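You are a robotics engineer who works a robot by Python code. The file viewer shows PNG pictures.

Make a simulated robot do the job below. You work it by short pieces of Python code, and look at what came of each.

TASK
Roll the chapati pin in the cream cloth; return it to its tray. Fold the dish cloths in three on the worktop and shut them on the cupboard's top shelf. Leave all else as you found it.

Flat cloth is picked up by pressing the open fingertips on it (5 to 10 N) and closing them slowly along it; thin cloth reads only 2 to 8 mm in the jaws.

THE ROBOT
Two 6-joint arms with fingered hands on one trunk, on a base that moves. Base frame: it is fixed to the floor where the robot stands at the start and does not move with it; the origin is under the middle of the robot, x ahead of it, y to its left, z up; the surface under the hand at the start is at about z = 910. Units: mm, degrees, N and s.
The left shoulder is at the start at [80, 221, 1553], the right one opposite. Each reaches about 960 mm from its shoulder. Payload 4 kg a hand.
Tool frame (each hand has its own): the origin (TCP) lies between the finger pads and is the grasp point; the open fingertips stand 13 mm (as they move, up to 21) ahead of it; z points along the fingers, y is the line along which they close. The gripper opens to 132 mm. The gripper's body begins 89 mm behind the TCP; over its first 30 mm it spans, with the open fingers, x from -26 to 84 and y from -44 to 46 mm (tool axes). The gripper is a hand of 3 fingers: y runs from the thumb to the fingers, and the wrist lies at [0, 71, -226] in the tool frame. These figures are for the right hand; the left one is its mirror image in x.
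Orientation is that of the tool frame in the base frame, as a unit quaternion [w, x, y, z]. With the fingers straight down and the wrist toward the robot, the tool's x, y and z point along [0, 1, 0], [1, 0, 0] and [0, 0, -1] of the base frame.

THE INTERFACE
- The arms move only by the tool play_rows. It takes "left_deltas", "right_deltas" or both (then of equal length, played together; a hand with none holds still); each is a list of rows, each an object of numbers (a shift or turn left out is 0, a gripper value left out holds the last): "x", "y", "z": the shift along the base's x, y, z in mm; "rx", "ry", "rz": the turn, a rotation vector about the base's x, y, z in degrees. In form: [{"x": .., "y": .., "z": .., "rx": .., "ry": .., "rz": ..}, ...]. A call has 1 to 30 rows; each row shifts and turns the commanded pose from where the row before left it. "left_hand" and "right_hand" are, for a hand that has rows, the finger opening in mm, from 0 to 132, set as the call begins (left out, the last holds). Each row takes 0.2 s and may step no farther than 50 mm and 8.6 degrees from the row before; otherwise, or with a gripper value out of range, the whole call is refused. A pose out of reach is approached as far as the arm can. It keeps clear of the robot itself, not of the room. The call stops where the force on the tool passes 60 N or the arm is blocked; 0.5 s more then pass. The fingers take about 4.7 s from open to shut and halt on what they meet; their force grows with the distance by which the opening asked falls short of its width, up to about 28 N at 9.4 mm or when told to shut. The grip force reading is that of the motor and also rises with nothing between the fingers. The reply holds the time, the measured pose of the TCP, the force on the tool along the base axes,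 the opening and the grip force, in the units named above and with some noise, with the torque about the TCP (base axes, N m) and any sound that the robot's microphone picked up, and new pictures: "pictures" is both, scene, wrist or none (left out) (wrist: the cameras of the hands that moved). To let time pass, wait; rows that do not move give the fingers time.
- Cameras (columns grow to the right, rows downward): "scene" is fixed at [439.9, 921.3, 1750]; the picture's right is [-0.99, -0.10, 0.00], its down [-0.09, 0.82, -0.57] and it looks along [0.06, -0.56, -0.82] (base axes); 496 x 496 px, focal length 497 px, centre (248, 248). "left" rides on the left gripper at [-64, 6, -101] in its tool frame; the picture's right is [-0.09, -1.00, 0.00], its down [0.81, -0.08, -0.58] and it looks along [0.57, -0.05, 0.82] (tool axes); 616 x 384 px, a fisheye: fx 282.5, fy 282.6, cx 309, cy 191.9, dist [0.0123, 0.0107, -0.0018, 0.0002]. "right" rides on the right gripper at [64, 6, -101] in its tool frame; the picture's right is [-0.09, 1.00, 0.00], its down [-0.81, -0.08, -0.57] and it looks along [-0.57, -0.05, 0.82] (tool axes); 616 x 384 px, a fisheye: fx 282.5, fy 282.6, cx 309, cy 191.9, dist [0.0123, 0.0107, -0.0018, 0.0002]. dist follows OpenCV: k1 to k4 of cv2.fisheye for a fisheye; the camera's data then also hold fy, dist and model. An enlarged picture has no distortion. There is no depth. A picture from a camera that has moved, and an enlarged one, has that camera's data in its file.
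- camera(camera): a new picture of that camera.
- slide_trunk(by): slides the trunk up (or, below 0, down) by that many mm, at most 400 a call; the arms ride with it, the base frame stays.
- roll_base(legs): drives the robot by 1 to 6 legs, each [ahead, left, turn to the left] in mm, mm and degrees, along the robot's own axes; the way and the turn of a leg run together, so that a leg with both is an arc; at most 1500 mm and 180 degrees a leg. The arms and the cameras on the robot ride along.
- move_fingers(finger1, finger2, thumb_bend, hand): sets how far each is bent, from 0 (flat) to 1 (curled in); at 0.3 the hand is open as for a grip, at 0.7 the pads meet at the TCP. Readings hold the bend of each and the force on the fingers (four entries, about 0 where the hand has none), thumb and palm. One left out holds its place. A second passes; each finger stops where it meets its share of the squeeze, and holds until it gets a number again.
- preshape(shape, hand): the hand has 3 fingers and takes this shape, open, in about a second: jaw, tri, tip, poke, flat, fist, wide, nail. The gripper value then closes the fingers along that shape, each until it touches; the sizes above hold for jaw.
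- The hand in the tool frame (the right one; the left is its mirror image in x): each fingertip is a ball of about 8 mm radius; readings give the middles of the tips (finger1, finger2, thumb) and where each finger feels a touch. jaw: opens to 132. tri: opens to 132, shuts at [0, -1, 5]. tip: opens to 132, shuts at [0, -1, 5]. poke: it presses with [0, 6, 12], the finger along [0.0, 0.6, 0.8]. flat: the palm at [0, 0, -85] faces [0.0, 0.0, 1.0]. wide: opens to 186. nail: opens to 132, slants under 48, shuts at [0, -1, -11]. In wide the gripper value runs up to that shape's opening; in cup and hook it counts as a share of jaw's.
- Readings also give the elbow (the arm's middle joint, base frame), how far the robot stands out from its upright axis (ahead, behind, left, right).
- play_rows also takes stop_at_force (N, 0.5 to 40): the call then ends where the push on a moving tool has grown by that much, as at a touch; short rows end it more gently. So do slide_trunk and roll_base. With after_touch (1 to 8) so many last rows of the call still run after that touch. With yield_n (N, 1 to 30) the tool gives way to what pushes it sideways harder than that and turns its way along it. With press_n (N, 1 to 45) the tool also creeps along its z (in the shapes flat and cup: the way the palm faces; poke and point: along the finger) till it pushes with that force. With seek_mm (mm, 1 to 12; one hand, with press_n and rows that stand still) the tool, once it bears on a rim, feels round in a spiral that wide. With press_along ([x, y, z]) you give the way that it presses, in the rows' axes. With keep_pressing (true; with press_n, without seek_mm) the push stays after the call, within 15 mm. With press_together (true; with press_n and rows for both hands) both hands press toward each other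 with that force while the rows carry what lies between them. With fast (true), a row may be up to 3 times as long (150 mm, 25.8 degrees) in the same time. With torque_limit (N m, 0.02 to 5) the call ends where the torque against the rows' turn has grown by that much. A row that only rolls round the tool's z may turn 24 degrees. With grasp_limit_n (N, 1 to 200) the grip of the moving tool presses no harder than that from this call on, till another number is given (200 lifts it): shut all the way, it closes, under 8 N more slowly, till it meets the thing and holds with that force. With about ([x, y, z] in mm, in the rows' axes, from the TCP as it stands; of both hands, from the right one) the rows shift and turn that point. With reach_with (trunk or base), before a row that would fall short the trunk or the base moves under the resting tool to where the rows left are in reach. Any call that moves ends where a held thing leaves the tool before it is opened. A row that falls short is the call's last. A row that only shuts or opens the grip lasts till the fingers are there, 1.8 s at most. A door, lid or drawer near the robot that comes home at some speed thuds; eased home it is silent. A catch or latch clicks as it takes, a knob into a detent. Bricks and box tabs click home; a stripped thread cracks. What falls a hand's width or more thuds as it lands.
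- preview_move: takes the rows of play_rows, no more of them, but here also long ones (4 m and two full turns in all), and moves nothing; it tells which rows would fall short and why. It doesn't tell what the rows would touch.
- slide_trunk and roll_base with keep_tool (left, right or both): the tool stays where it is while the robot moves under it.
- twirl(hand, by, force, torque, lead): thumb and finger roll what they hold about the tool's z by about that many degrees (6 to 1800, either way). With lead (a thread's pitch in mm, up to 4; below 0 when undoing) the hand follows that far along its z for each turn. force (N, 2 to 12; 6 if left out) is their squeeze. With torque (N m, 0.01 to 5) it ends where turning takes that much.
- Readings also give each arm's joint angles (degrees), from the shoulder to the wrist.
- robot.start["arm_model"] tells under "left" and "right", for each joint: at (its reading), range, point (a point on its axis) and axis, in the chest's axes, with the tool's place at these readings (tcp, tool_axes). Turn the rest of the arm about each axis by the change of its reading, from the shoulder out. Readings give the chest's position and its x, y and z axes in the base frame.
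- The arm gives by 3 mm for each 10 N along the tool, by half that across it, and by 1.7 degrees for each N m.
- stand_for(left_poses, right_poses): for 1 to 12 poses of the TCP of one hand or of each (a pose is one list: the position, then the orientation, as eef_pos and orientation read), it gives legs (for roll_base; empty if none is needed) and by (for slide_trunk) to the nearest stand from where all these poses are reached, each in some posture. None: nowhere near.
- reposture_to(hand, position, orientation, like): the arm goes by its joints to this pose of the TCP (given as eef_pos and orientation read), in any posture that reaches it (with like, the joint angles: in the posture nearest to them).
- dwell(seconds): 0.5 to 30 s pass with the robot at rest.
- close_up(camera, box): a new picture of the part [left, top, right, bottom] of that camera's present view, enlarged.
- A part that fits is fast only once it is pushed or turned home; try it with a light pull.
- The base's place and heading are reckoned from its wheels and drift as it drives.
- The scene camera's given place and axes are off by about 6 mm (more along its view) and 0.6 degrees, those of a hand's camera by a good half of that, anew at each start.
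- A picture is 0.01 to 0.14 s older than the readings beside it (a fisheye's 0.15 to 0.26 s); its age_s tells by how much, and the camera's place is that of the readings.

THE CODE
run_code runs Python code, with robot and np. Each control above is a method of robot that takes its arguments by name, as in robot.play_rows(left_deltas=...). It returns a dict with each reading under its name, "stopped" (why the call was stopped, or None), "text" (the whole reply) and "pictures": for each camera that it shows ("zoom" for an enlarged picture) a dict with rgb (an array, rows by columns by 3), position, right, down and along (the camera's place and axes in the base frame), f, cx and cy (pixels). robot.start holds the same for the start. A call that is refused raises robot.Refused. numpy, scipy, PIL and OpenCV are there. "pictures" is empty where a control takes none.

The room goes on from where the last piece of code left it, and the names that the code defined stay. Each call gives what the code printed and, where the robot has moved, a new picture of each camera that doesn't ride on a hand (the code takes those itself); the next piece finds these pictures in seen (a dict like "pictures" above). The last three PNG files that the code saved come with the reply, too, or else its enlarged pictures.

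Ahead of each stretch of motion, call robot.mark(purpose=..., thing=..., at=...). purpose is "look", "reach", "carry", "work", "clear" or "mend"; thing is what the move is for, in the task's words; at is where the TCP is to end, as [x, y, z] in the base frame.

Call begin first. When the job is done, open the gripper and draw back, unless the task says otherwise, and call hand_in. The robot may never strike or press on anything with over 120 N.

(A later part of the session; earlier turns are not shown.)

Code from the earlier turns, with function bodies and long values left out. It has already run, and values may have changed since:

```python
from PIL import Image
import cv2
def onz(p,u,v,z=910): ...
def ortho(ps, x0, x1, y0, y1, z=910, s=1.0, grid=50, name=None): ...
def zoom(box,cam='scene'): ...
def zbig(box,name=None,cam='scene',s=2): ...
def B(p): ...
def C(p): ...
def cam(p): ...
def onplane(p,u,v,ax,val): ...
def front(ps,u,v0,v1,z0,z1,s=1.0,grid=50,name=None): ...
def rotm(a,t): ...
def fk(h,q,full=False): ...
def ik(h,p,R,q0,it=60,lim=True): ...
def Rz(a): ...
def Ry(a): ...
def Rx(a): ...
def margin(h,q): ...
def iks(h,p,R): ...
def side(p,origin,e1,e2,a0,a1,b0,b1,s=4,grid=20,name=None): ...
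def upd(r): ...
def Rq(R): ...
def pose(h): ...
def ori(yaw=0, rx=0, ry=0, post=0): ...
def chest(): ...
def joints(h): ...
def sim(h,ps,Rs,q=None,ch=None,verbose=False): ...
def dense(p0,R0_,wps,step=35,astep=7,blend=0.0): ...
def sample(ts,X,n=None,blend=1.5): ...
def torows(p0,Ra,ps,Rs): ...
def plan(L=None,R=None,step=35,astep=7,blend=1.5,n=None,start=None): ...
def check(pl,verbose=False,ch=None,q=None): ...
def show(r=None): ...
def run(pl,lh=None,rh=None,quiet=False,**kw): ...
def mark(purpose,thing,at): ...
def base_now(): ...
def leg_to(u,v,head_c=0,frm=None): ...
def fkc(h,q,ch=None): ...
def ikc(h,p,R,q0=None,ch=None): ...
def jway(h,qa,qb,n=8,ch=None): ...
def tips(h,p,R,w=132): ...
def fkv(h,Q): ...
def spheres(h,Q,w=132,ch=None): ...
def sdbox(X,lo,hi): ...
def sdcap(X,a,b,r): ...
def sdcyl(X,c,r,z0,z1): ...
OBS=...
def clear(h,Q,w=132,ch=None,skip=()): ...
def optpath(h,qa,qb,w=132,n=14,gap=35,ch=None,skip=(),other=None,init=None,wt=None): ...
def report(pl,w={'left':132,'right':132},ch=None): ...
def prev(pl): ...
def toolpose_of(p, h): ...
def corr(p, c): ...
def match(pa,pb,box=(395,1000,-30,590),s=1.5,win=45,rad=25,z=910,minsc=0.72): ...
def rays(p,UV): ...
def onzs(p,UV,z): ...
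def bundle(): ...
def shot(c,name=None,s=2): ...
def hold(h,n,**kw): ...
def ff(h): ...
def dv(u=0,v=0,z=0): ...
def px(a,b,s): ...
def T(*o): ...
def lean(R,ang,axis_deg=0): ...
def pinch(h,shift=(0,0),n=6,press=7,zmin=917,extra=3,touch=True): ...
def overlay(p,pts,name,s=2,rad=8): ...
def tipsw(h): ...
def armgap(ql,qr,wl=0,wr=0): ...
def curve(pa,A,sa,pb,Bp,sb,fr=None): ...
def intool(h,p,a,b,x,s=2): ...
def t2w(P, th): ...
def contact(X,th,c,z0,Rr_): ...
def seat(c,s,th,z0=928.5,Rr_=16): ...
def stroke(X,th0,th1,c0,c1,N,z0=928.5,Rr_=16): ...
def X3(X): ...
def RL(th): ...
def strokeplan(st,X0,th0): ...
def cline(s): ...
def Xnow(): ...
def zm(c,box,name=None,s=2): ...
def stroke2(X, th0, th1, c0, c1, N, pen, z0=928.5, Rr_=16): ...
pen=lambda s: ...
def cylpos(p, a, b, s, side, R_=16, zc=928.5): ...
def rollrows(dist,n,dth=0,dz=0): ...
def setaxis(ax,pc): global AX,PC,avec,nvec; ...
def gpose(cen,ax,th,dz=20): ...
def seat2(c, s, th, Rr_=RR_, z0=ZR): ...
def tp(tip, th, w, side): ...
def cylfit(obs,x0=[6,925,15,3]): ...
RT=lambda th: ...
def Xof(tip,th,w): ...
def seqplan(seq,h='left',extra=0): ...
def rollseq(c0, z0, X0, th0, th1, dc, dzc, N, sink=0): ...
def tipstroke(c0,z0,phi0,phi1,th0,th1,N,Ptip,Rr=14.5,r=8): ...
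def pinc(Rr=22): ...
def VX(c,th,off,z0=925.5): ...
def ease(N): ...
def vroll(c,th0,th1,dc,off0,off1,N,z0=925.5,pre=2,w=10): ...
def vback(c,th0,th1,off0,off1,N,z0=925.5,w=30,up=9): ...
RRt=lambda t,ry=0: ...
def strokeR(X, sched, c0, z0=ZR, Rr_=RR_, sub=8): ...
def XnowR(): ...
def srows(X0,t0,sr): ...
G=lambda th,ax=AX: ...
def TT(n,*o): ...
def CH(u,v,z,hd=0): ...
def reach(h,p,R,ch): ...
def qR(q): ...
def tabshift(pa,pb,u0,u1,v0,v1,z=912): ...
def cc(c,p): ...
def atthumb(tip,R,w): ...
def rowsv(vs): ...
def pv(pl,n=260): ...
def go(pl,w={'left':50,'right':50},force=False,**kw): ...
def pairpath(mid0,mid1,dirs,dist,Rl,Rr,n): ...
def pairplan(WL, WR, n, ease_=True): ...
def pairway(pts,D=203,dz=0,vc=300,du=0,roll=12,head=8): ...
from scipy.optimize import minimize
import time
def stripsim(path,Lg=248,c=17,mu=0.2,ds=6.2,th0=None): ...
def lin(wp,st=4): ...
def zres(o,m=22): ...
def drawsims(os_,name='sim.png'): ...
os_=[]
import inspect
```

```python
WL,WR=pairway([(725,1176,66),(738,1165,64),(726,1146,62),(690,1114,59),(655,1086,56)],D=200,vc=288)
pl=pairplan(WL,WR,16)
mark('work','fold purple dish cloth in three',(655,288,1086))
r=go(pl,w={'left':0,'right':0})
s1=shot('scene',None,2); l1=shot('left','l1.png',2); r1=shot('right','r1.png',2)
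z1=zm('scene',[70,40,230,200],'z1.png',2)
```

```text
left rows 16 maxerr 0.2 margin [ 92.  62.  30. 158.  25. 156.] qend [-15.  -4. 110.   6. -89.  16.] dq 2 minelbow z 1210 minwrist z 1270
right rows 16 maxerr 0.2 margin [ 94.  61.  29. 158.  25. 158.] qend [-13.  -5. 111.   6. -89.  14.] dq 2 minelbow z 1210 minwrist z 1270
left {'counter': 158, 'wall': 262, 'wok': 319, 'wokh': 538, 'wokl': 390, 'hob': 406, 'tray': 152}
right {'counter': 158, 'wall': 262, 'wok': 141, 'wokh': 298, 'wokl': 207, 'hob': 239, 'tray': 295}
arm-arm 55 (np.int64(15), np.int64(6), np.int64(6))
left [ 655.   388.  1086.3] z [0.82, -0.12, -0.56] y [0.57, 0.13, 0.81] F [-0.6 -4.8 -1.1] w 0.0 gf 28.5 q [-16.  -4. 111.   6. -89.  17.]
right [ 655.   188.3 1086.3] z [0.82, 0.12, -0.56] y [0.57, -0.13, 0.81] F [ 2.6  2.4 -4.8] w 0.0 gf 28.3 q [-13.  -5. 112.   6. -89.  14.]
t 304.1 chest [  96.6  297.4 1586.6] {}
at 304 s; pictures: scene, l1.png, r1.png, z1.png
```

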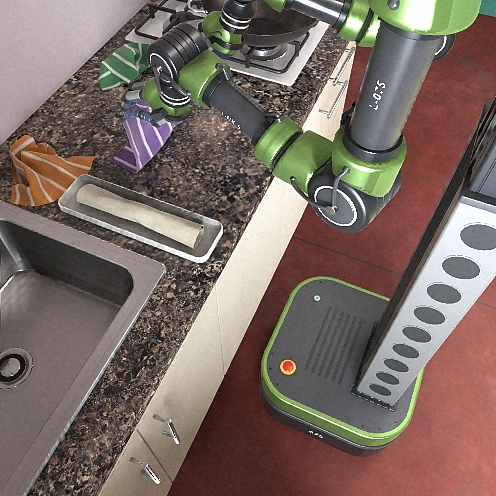

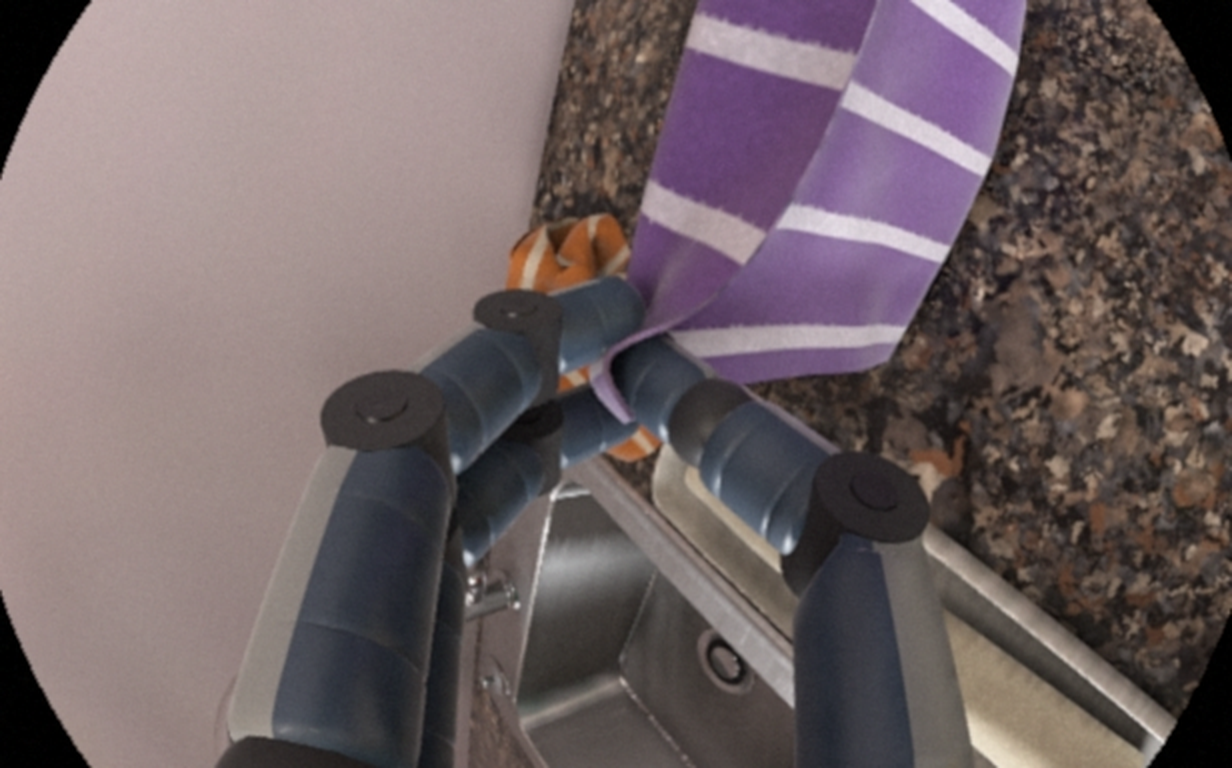

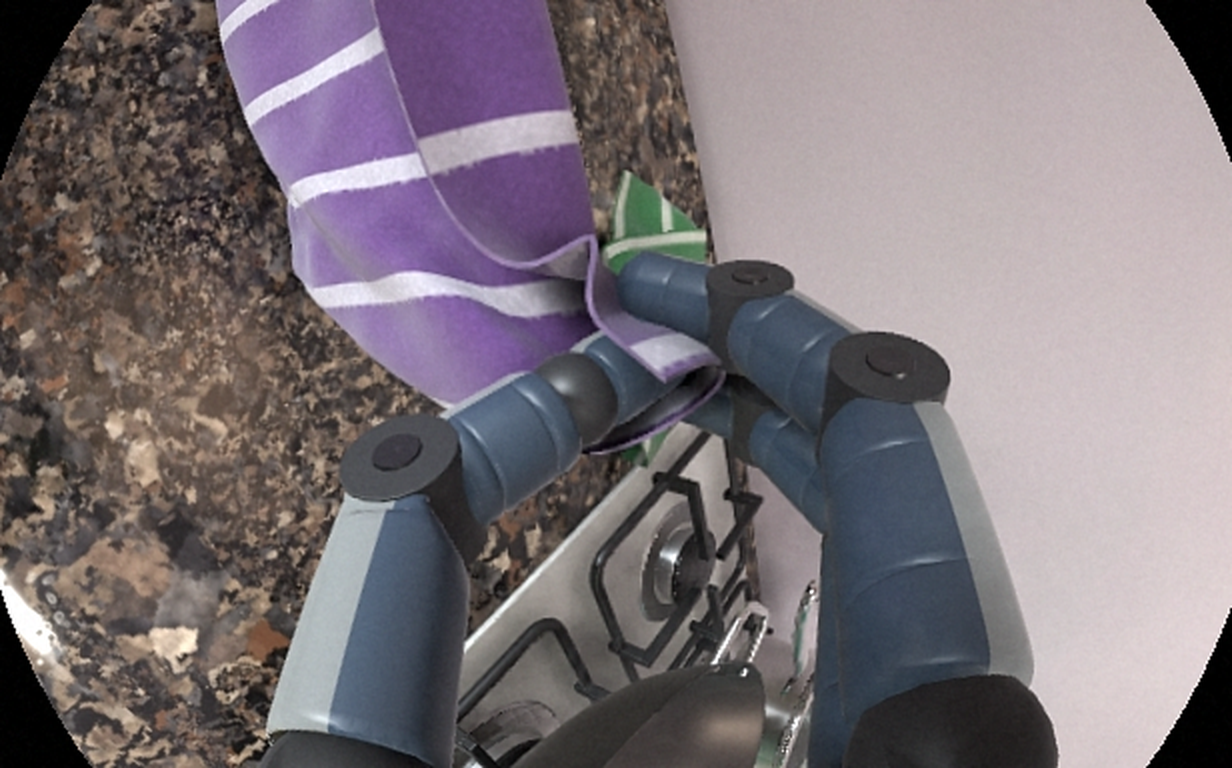

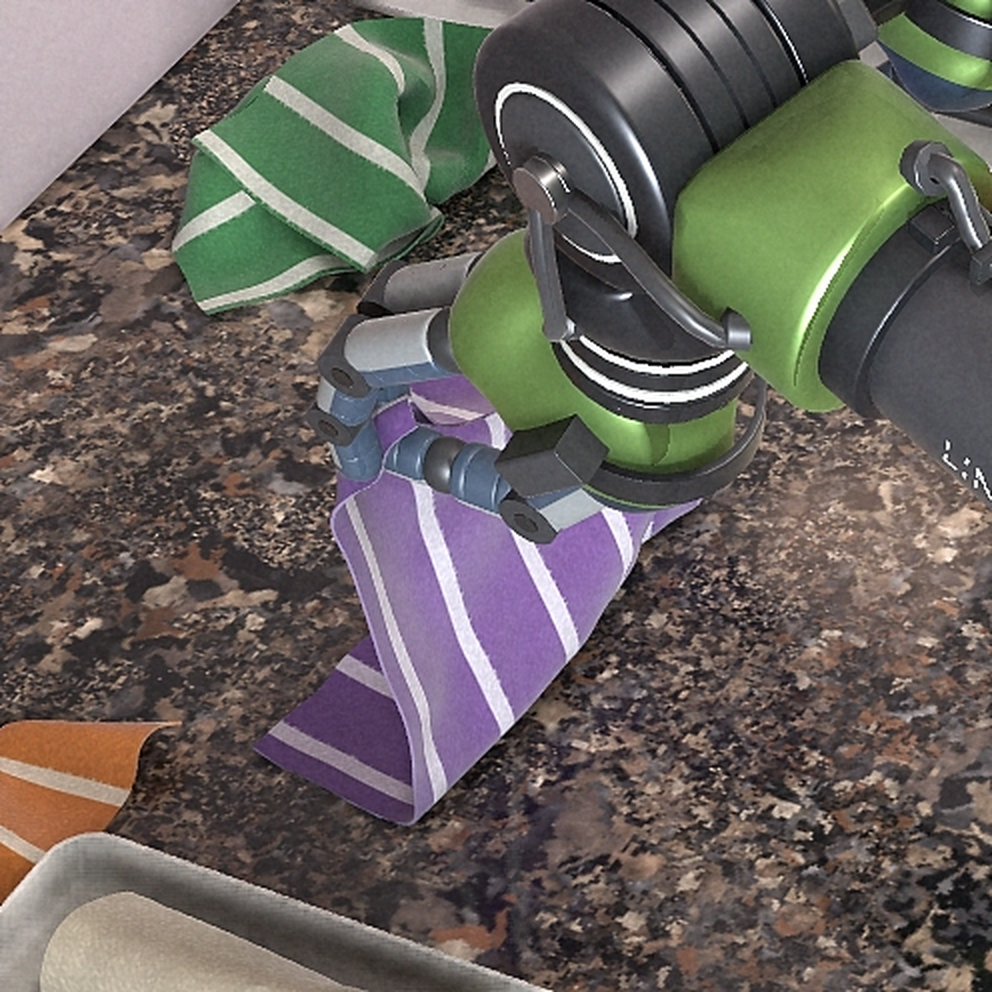

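```python
def oz(p,a,b,z=912,s=2):
    return np.round(onz(p,*px(a,b,s),z),0)
try:
    print(px(254,746,2))
    for nm,(a,b,z) in dict(corner=(254,746,914),mid=(335,785,914),fold=(412,824,916),edge2=(370,635,914),bend=(415,790,930)).items():
        print(nm, oz(z1,a,b,z))
except Exception as e:
    print(e)
print(z1.keys())
```

```text
(126.75, 372.75)
corner [745. 393. 914.]
mid [707. 398. 914.]
fold [669. 404. 916.]
edge2 [737. 325. 914.]
bend [668. 400. 930.]
dict_keys(['position', 'right', 'down', 'along', 'f', 'cx', 'cy', 'age_s', 'rgb', 'raw', 'cam'])
at 304 s; pictures: none, as the robot has not moved
```

```python
WL,WR=pairway([(680,1062,54),(710,1030,51),(738,998,48)],D=200,vc=288)
pl=pairplan(WL,WR,12)
mark('work','fold purple dish cloth in three',(738,288,998))
r=go(pl,w={'left':0,'right':0})
s1=shot('scene',None,2); l1=shot('left','l1.png',2); r1=shot('right','r1.png',2)
z1=zm('scene',[70,60,210,200],'z1.png',2)
```

```text
left rows 12 maxerr 0.2 margin [ 92.  62.  37. 157.  26. 156.] qend [-12.  12.  80.   7. -83.  13.] dq 3 minelbow z 1211 minwrist z 1200
right rows 12 maxerr 0.2 margin [ 94.  62.  37. 157.  26. 158.] qend [-10.  11.  80.   7. -83.  11.] dq 3 minelbow z 1210 minwrist z 1200
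left {'counter': 70, 'wall': 261, 'wok': 306, 'wokh': 539, 'wokl': 352, 'hob': 376, 'tray': 79}
right {'counter': 70, 'wall': 261, 'wok': 122, 'wokh': 291, 'wokl': 181, 'hob': 199, 'tray': 244}
arm-arm 52 (np.int64(11), np.int64(6), np.int64(6))
left [738.1 388.2 998.1] z [0.74, -0.1, -0.67] y [0.68, 0.11, 0.73] F [-2.  -4.4 -0.9] w 0.0 gf 27.7 q [-13.  11.  81.   7. -83.  13.]
right [737.8 188.  998.6] z [0.74, 0.1, -0.67] y [0.67, -0.12, 0.73] F [ 2.4  2.6 -4.5] w 0.0 gf 27.5 q [-10.  10.  82.   7. -83.  11.]
t 307.1 chest [  98.2  297.3 1586.6] {}
at 307 s; pictures: scene, l1.png, r1.png, z1.png
```

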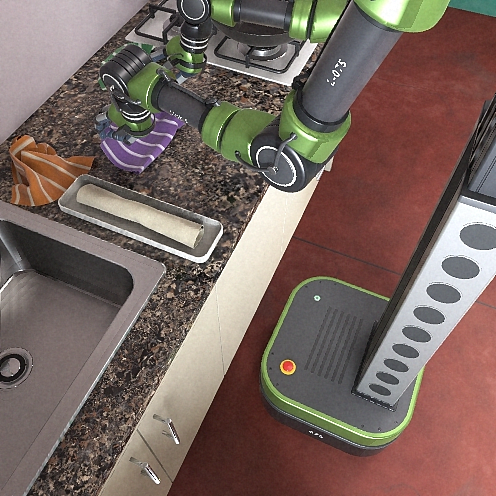

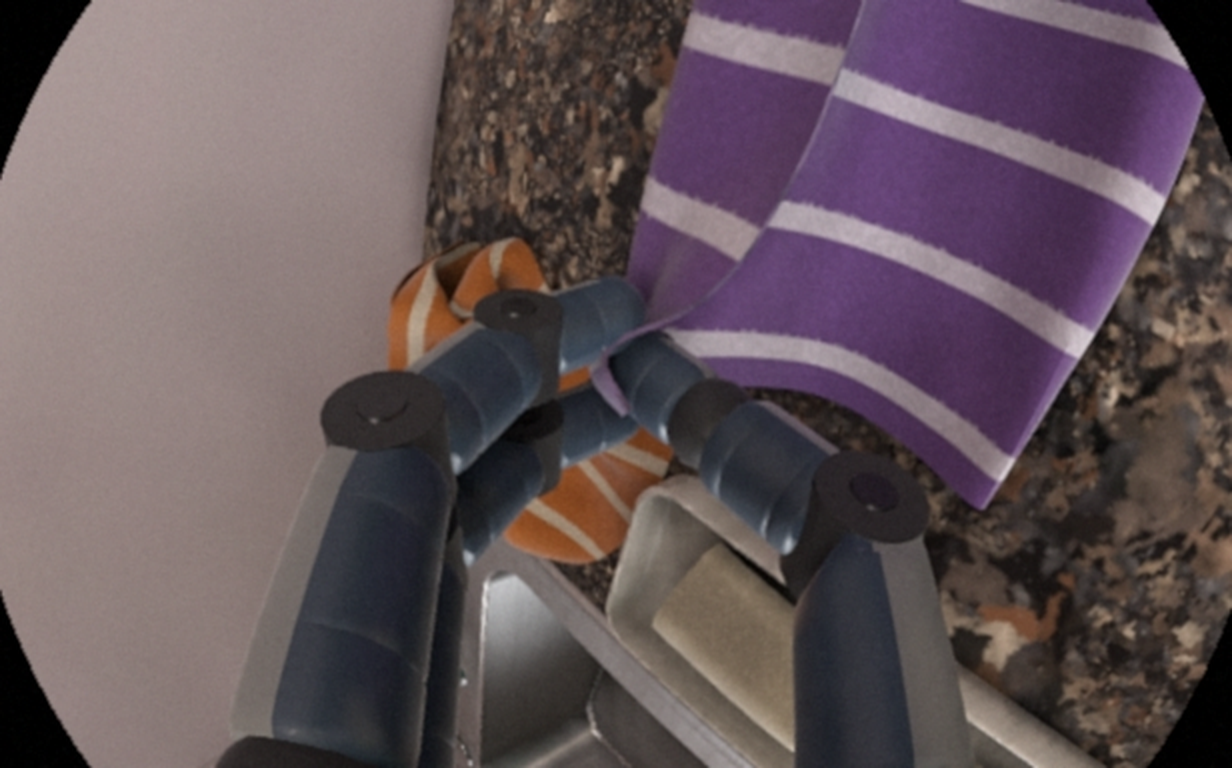

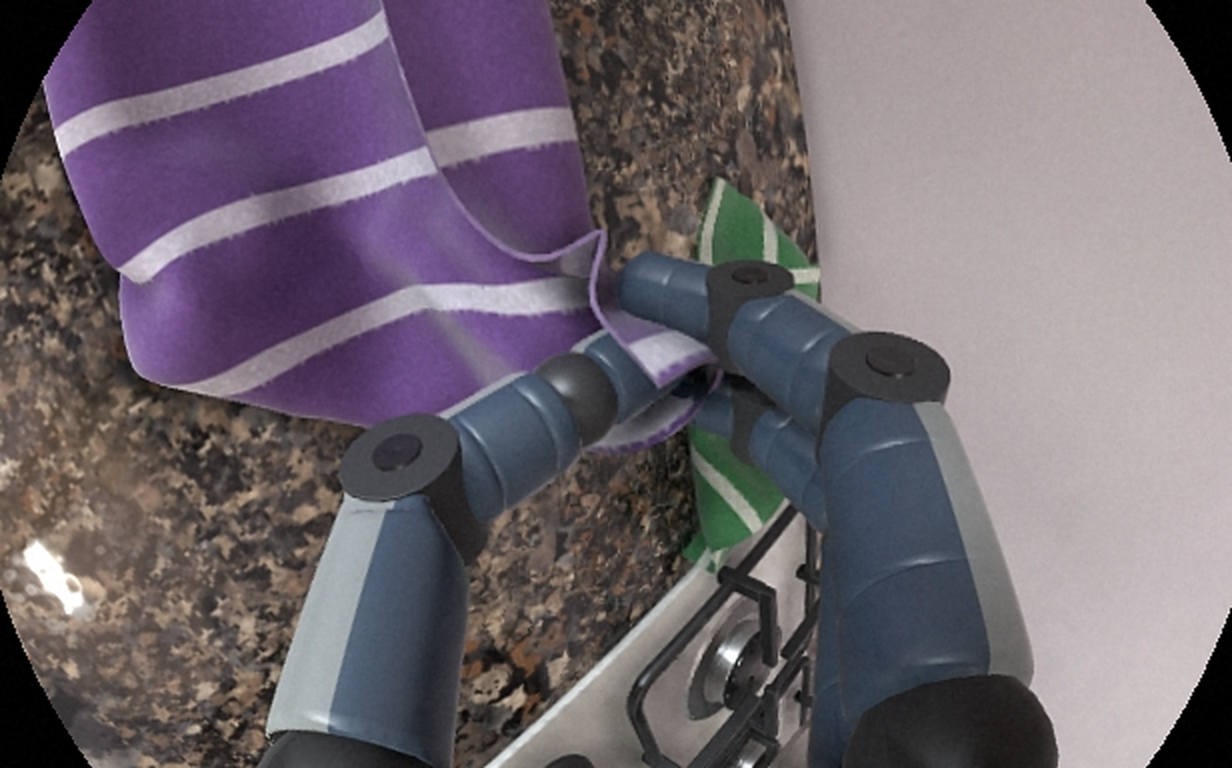

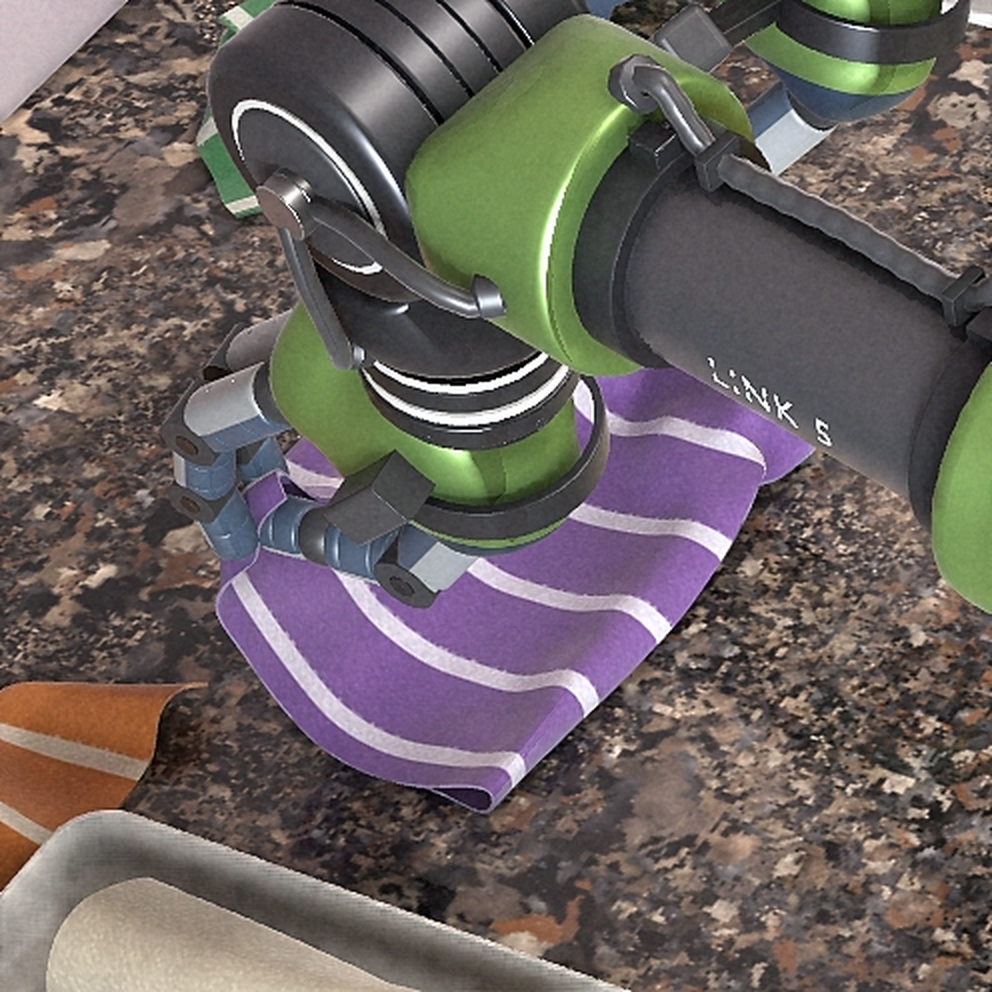

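```python
for nm,(a,b,z) in dict(foldL=(490,808,917),foldLtop=(490,792,925),f2=(598,708,922),f3=(668,632,922),f4=(728,553,922),f5=(765,475,922),f6=(812,450,920)).items():
    print(nm, oz(z1,a,b,z))
print('left cam')
for nm,(a,b,z) in dict(foldL=(985,508,920),s1=(1008,475,920),s2=(1085,348,920),s3=(1160,212,920)).items():
    print(nm, oz(l1,a,b,z))
print('right cam')
for nm,(a,b,z) in dict(a=(58,140,922),b=(125,275,922),c=(135,370,920),d=(205,392,920)).items():
    print(nm, oz(r1,a,b,z))
print(TT('foldL',(z1,492,802,2),(l1,985,508,2)))
print(TT('s1',(z1,520,772,2),(l1,1006,472,2)))
print(TT('s2',(z1,595,705,2),(l1,1084,345,2)))
print(TT('s3',(z1,667,630,2),(l1,1158,210,2)))
print(TT('s5',(z1,765,472,2),(r1,130,275,2)))
```

```text
foldL [661. 405. 917.]
foldLtop [660. 405. 925.]
f2 [649. 357. 922.]
f3 [646. 318. 922.]
f4 [646. 277. 922.]
f5 [653. 238. 922.]
f6 [646. 219. 920.]
left cam
foldL [659. 407. 920.]
s1 [659. 394. 920.]
s2 [657. 353. 920.]
s3 [653. 314. 920.]
right cam
a [651. 275. 922.]
b [655. 237. 922.]
c [647. 215. 920.]
d [661. 200. 920.]
foldL [659.4 405.9 921.3] [0. 0.]
[659.4 405.9 921.3]
s1 [658.8 392.2 922.1] [1.3 1.3]
[658.8 392.2 922.1]
s2 [655.9 352.4 916.1] [1.5 1.5]
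[655.9 352.4 916.1]
s3 [651.7 312.5 915.4] [1.4 1.4]
[651.7 312.5 915.4]
s5 [655.5 236.1 920.6] [0.8 0.8]
[655.5 236.1 920.6]
at 307 s; pictures: none, as the robot has not moved
```

```python
WL,WR=pairway([(736,982,46),(715,958,43),(682,939,40)],D=200,vc=288)
pl=pairplan(WL,WR,11)
mark('work','fold purple dish cloth in three',(682,288,939))
r=go(pl,w={'left':0,'right':0})
s1=shot('scene',None,2); l1=shot('left','l1.png',2); r1=shot('right','r1.png',2)
z1=zm('scene',[70,60,210,200],'z1.png',2)
```

```text
left rows 11 maxerr 0.1 margin [ 94.  75.  67. 156.  31. 158.] qend [-13.   9.  77.   8. -84.  14.] dq 1 minelbow z 1222 minwrist z 1156
right rows 11 maxerr 0.1 margin [ 95.  74.  67. 156.  30. 160.] qend [-12.   8.  78.   8. -85.  12.] dq 1 minelbow z 1220 minwrist z 1156
left {'counter': 11, 'wall': 259, 'wok': 300, 'wokh': 538, 'wokl': 351, 'hob': 362, 'tray': 52}
right {'counter': 11, 'wall': 259, 'wok': 105, 'wokh': 289, 'wokl': 180, 'hob': 184, 'tray': 218}
arm-arm 49 (np.int64(10), np.int64(6), np.int64(6))
left [681.8 388.2 938.4] z [0.64, -0.09, -0.76] y [0.77, 0.1, 0.63] F [-1.3 -4.2 -0.5] w 0.0 gf 28.1 q [-14.   8.  78.   8. -84.  14.]
right [682.2 188.4 939.2] z [0.63, 0.09, -0.77] y [0.77, -0.1, 0.62] F [ 2.9  3.3 -3.8] w 0.0 gf 28.5 q [-12.   8.  78.   8. -85.  12.]
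t 309.8 chest [  97.3  297.5 1586.6] {}
at 310 s; pictures: scene, l1.png, r1.png, z1.png
```

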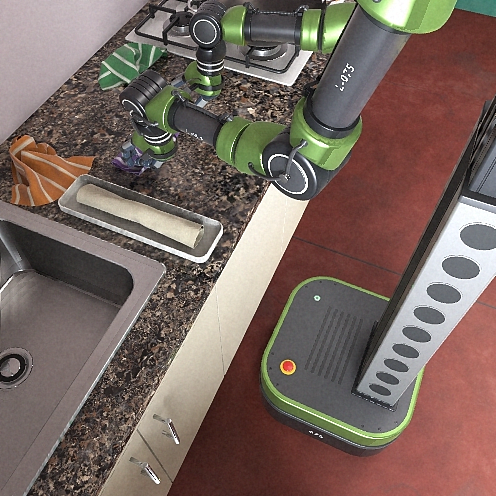

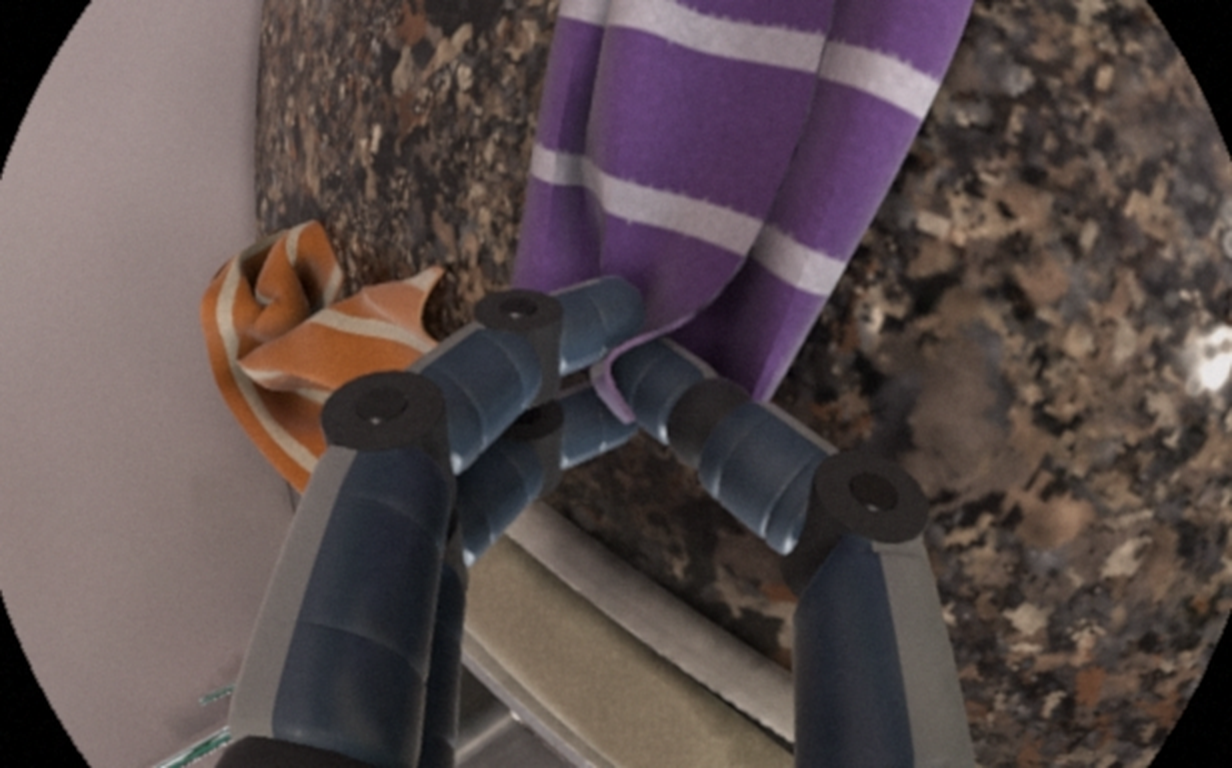

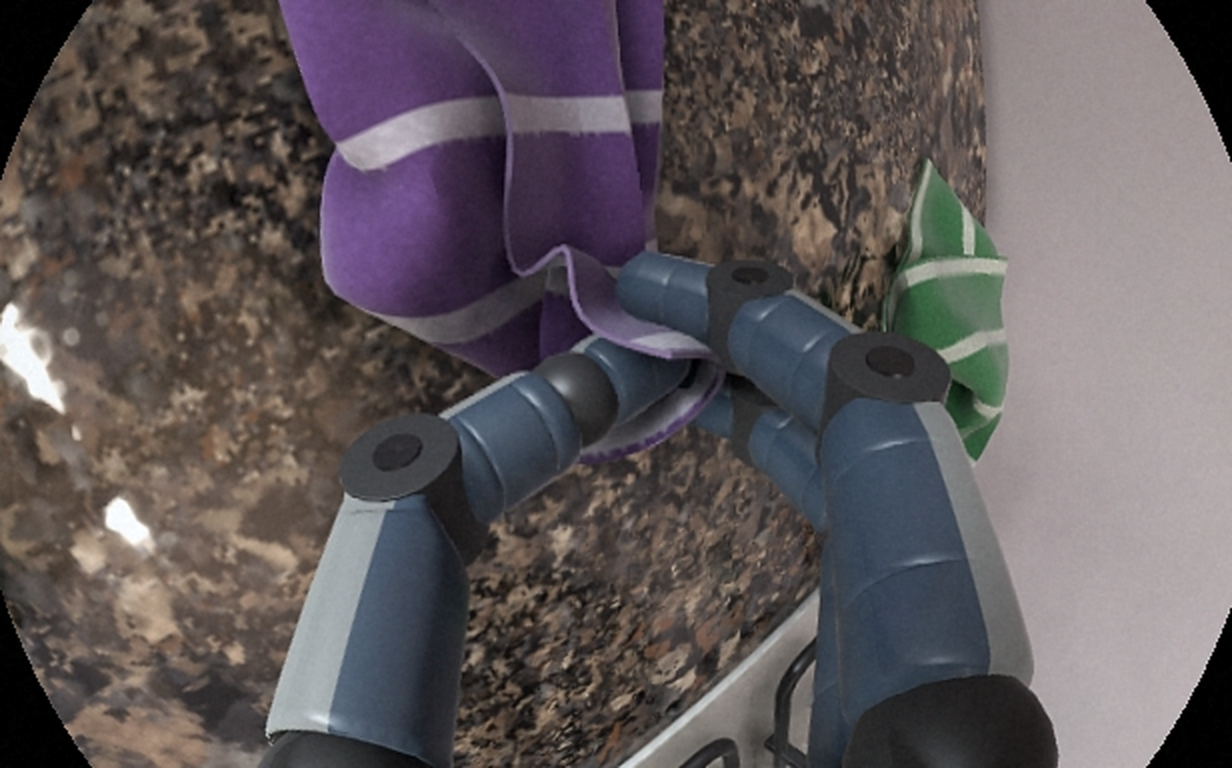

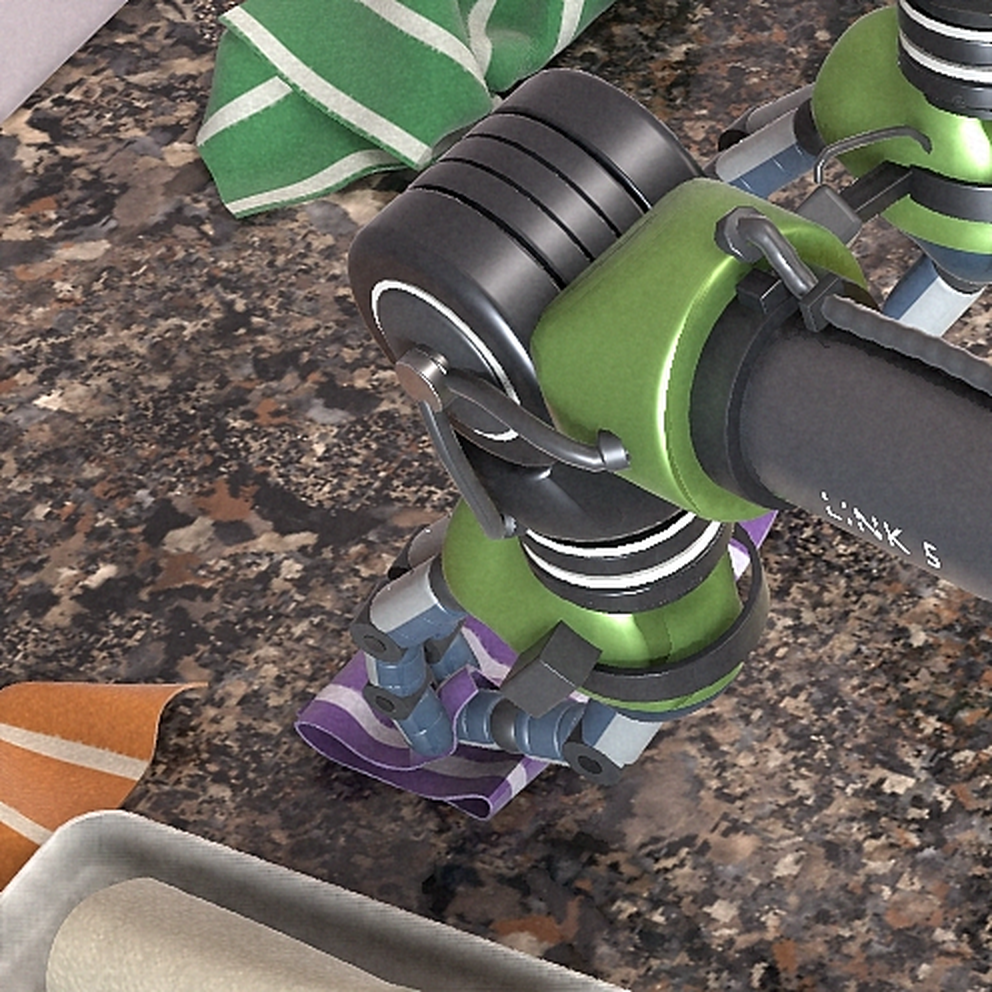

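```python
print('scene topfold',oz(z1,297,727,925), 'botfold',oz(z1,490,812,917))
print(TT('edge s2',(l1,750,240,2),(z1,500,668,2)))
for nm,(a,b,z) in dict(edge2=(750,242,935),edge3=(822,55,930),fold2=(835,280,920),fold3=(928,100,920),tf2=(535,162,928),tf3=(562,8,928)).items():
    print(nm, oz(l1,a,b,z))
print('right')
for nm,(a,b,z) in dict(edge5=(507,115,935),fold5=(342,155,922),foldb=(325,270,920),tf5=(662,105,928),ridge5=(628,112,945)).items():
    print(nm, oz(r1,a,b,z))
z2=zm('scene',[105,140,165,185],'z2.png',2)
zl=zm('left',[230,0,500,230],'zl.png',2)
zr=zm('right',[130,0,400,250],'zr.png',2)
```

```text
scene topfold [730. 406. 925.] botfold [661. 407. 917.]
edge s2 [676.5 356.7 923.7] [8.3 8.3]
[676.5 356.7 923.7]
edge2 [663. 352. 935.]
edge3 [661. 316. 930.]
fold2 [650. 356. 920.]
fold3 [643. 318. 920.]
tf2 [725. 352. 928.]
tf3 [725. 314. 928.]
right
edge5 [671. 240. 935.]
fold5 [643. 242. 922.]
foldb [634. 223. 920.]
tf5 [715. 235. 928.]
ridge5 [691. 236. 945.]
at 310 s; pictures: z2.png, zl.png, zr.png
```

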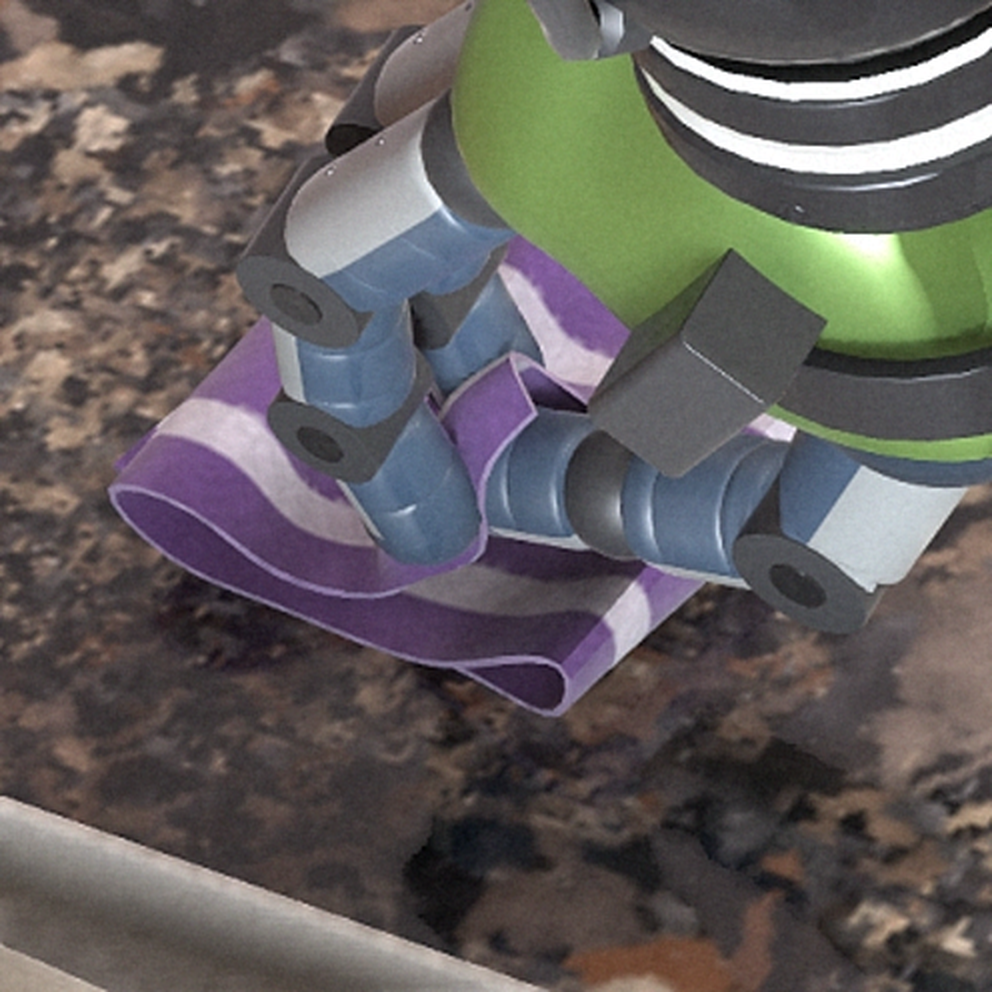

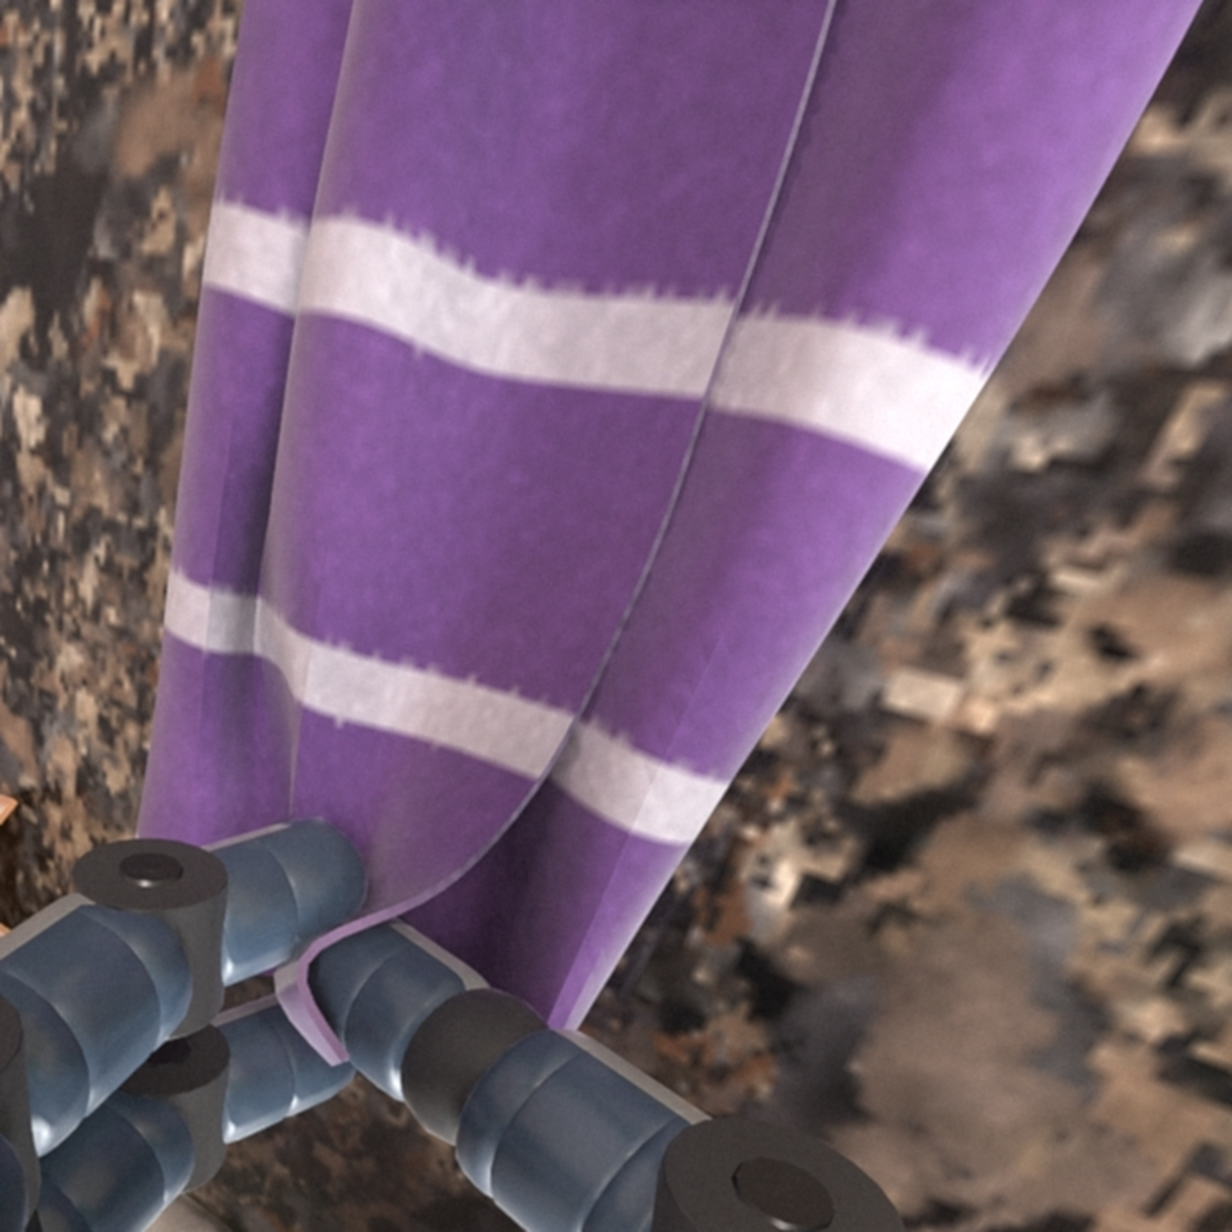

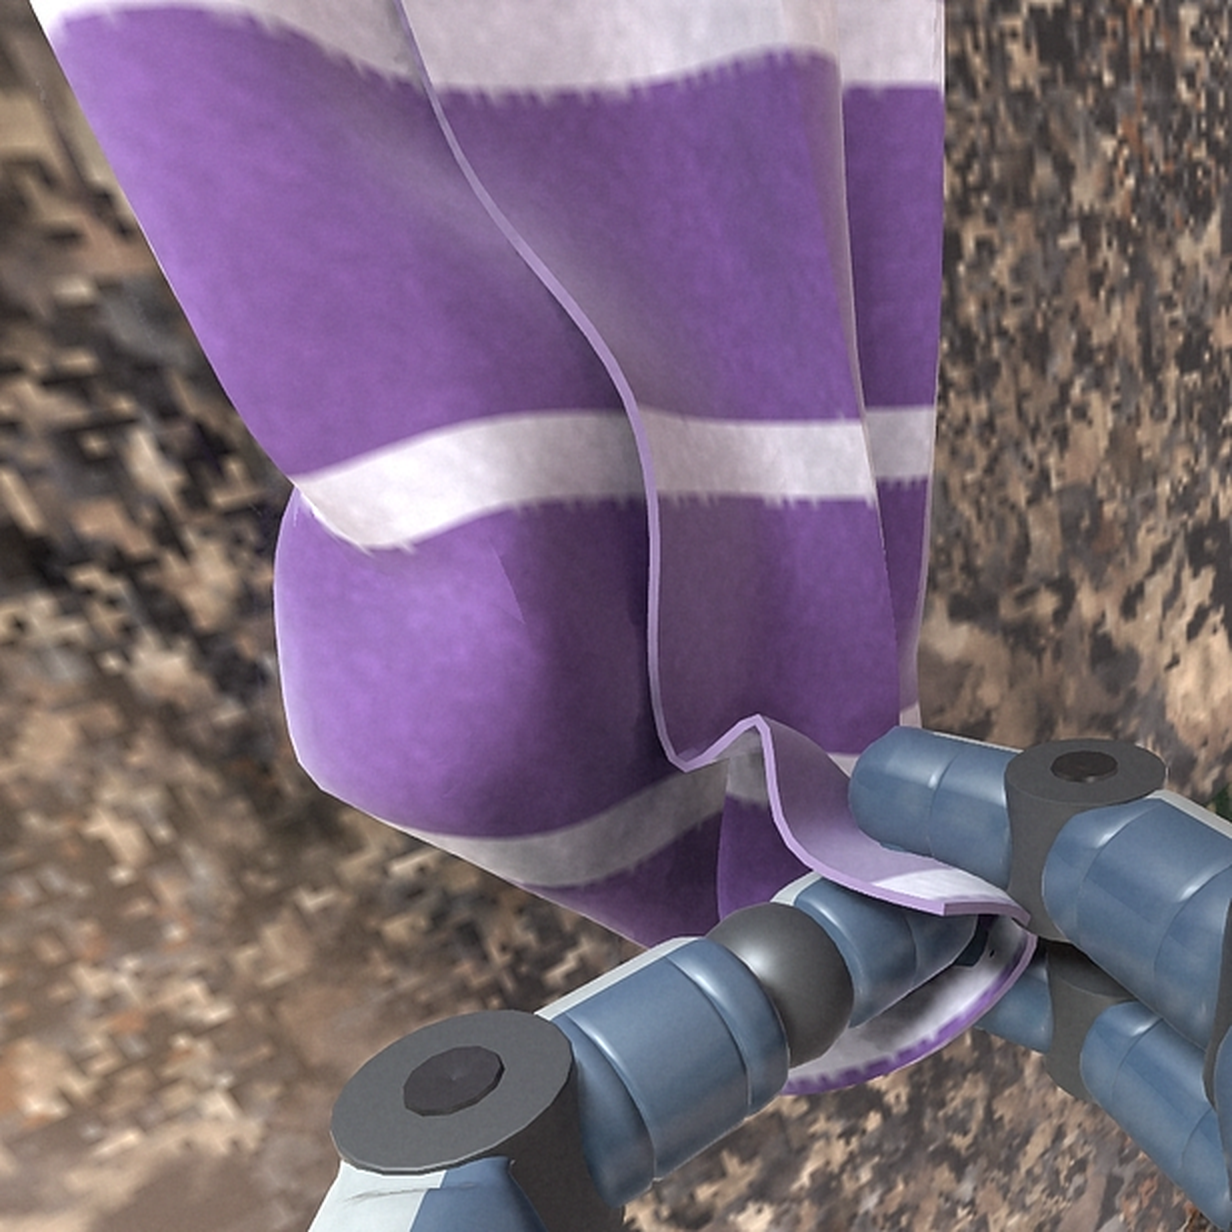

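```python
pL,RL_=pose('left'); pR,RR_=pose('right')
pl=plan(L=[(pL+[-8,1,0],RL_,4)],R=[(pR+[-13,-1,0],RR_,4)],n=3)
mark('work','fold purple dish cloth in three',(672,288,938))
r=go(pl,w={'left':0,'right':0})
pL,RL_=pose('left'); pR,RR_=pose('right')
mark('clear','purple dish cloth',(610,288,1000))
def rel(p,R,sg):
    return [(p+[5,0,6],R,3),(p+[3,0,11],R,3),(p+[-30,sg*3,16],R,12),(p+[-55,sg*6,60],R,25)]
pl=plan(L=rel(pL,RL_,1),R=rel(pR,RR_,-1))
r=go(pl,w={'left':30,'right':30},lh=30,rh=30)
s1=shot('scene',None,2); l1=shot('left','l1.png',2); r1=shot('right','r1.png',2)
z1=zm('scene',[85,70,215,200],'z1.png',2)
```

```text
left rows 3 maxerr 0.0 margin [ 94.  73.  69. 156.  31. 158.] qend [-13.   7.  78.   8. -84.  14.] dq 1 minelbow z 1220 minwrist z 1155
right rows 3 maxerr 0.1 margin [ 95.  72.  67. 156.  30. 159.] qend [-12.   6.  80.   8. -85.  13.] dq 1 minelbow z 1218 minwrist z 1157
left {'counter': 11, 'wall': 319, 'wok': 300, 'wokh': 537, 'wokl': 366, 'hob': 363, 'tray': 51}
right {'counter': 12, 'wall': 320, 'wok': 105, 'wokh': 290, 'wokl': 193, 'hob': 184, 'tray': 218}
arm-arm 49 (np.int64(0), np.int64(6), np.int64(6))
left [673.9 388.9 938.4] z [0.64, -0.09, -0.76] y [0.77, 0.1, 0.63] F [-0.7 -4.  -0.6] w 0.0 gf 27.8 q [-14.   7.  79.   8. -84.  14.]
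right [669.2 187.1 938.6] z [0.63, 0.09, -0.77] y [0.77, -0.1, 0.62] F [ 2.8  3.7 -4.3] w 0.0 gf 27.4 q [-12.   6.  81.   8. -85.  12.]
t 310.8 chest [  96.9  297.4 1586.6] {}
left rows 11 maxerr 0.1 margin [ 92.  64.  48. 156.  20. 155.] qend [-15.  -2.  99.   8. -95.  17.] dq 5 minelbow z 1211 minwrist z 1156
right rows 11 maxerr 0.1 margin [ 94.  63.  47. 156.  19. 157.] qend [-13.  -3. 100.   8. -96.  15.] dq 5 minelbow z 1210 minwrist z 1157
left {'counter': 2, 'wall': 309, 'wok': 301, 'wokh': 531, 'wokl': 366, 'hob': 364, 'tray': 51}
right {'counter': 2, 'wall': 314, 'wok': 105, 'wokh': 290, 'wokl': 197, 'hob': 183, 'tray': 219}
arm-arm 51 (np.int64(3), np.int64(6), np.int64(6))
left [618.4 394.9 998.3] z [0.64, -0.09, -0.77] y [0.77, 0.1, 0.63] F [-1.3 -4.4 -0.6] w 30.9 gf 0.1 q [-15.  -3. 100.   8. -95.  17.]
right [614.  181.2 998.1] z [0.63, 0.09, -0.77] y [0.78, -0.1, 0.62] F [ 2.9  3.  -4.2] w 29.9 gf 0.0 q [-13.  -4. 101.   8. -96.  15.]
t 314.4 chest [  96.9  297.4 1586.6] {}
at 314 s; pictures: scene, l1.png, r1.png, z1.png
```

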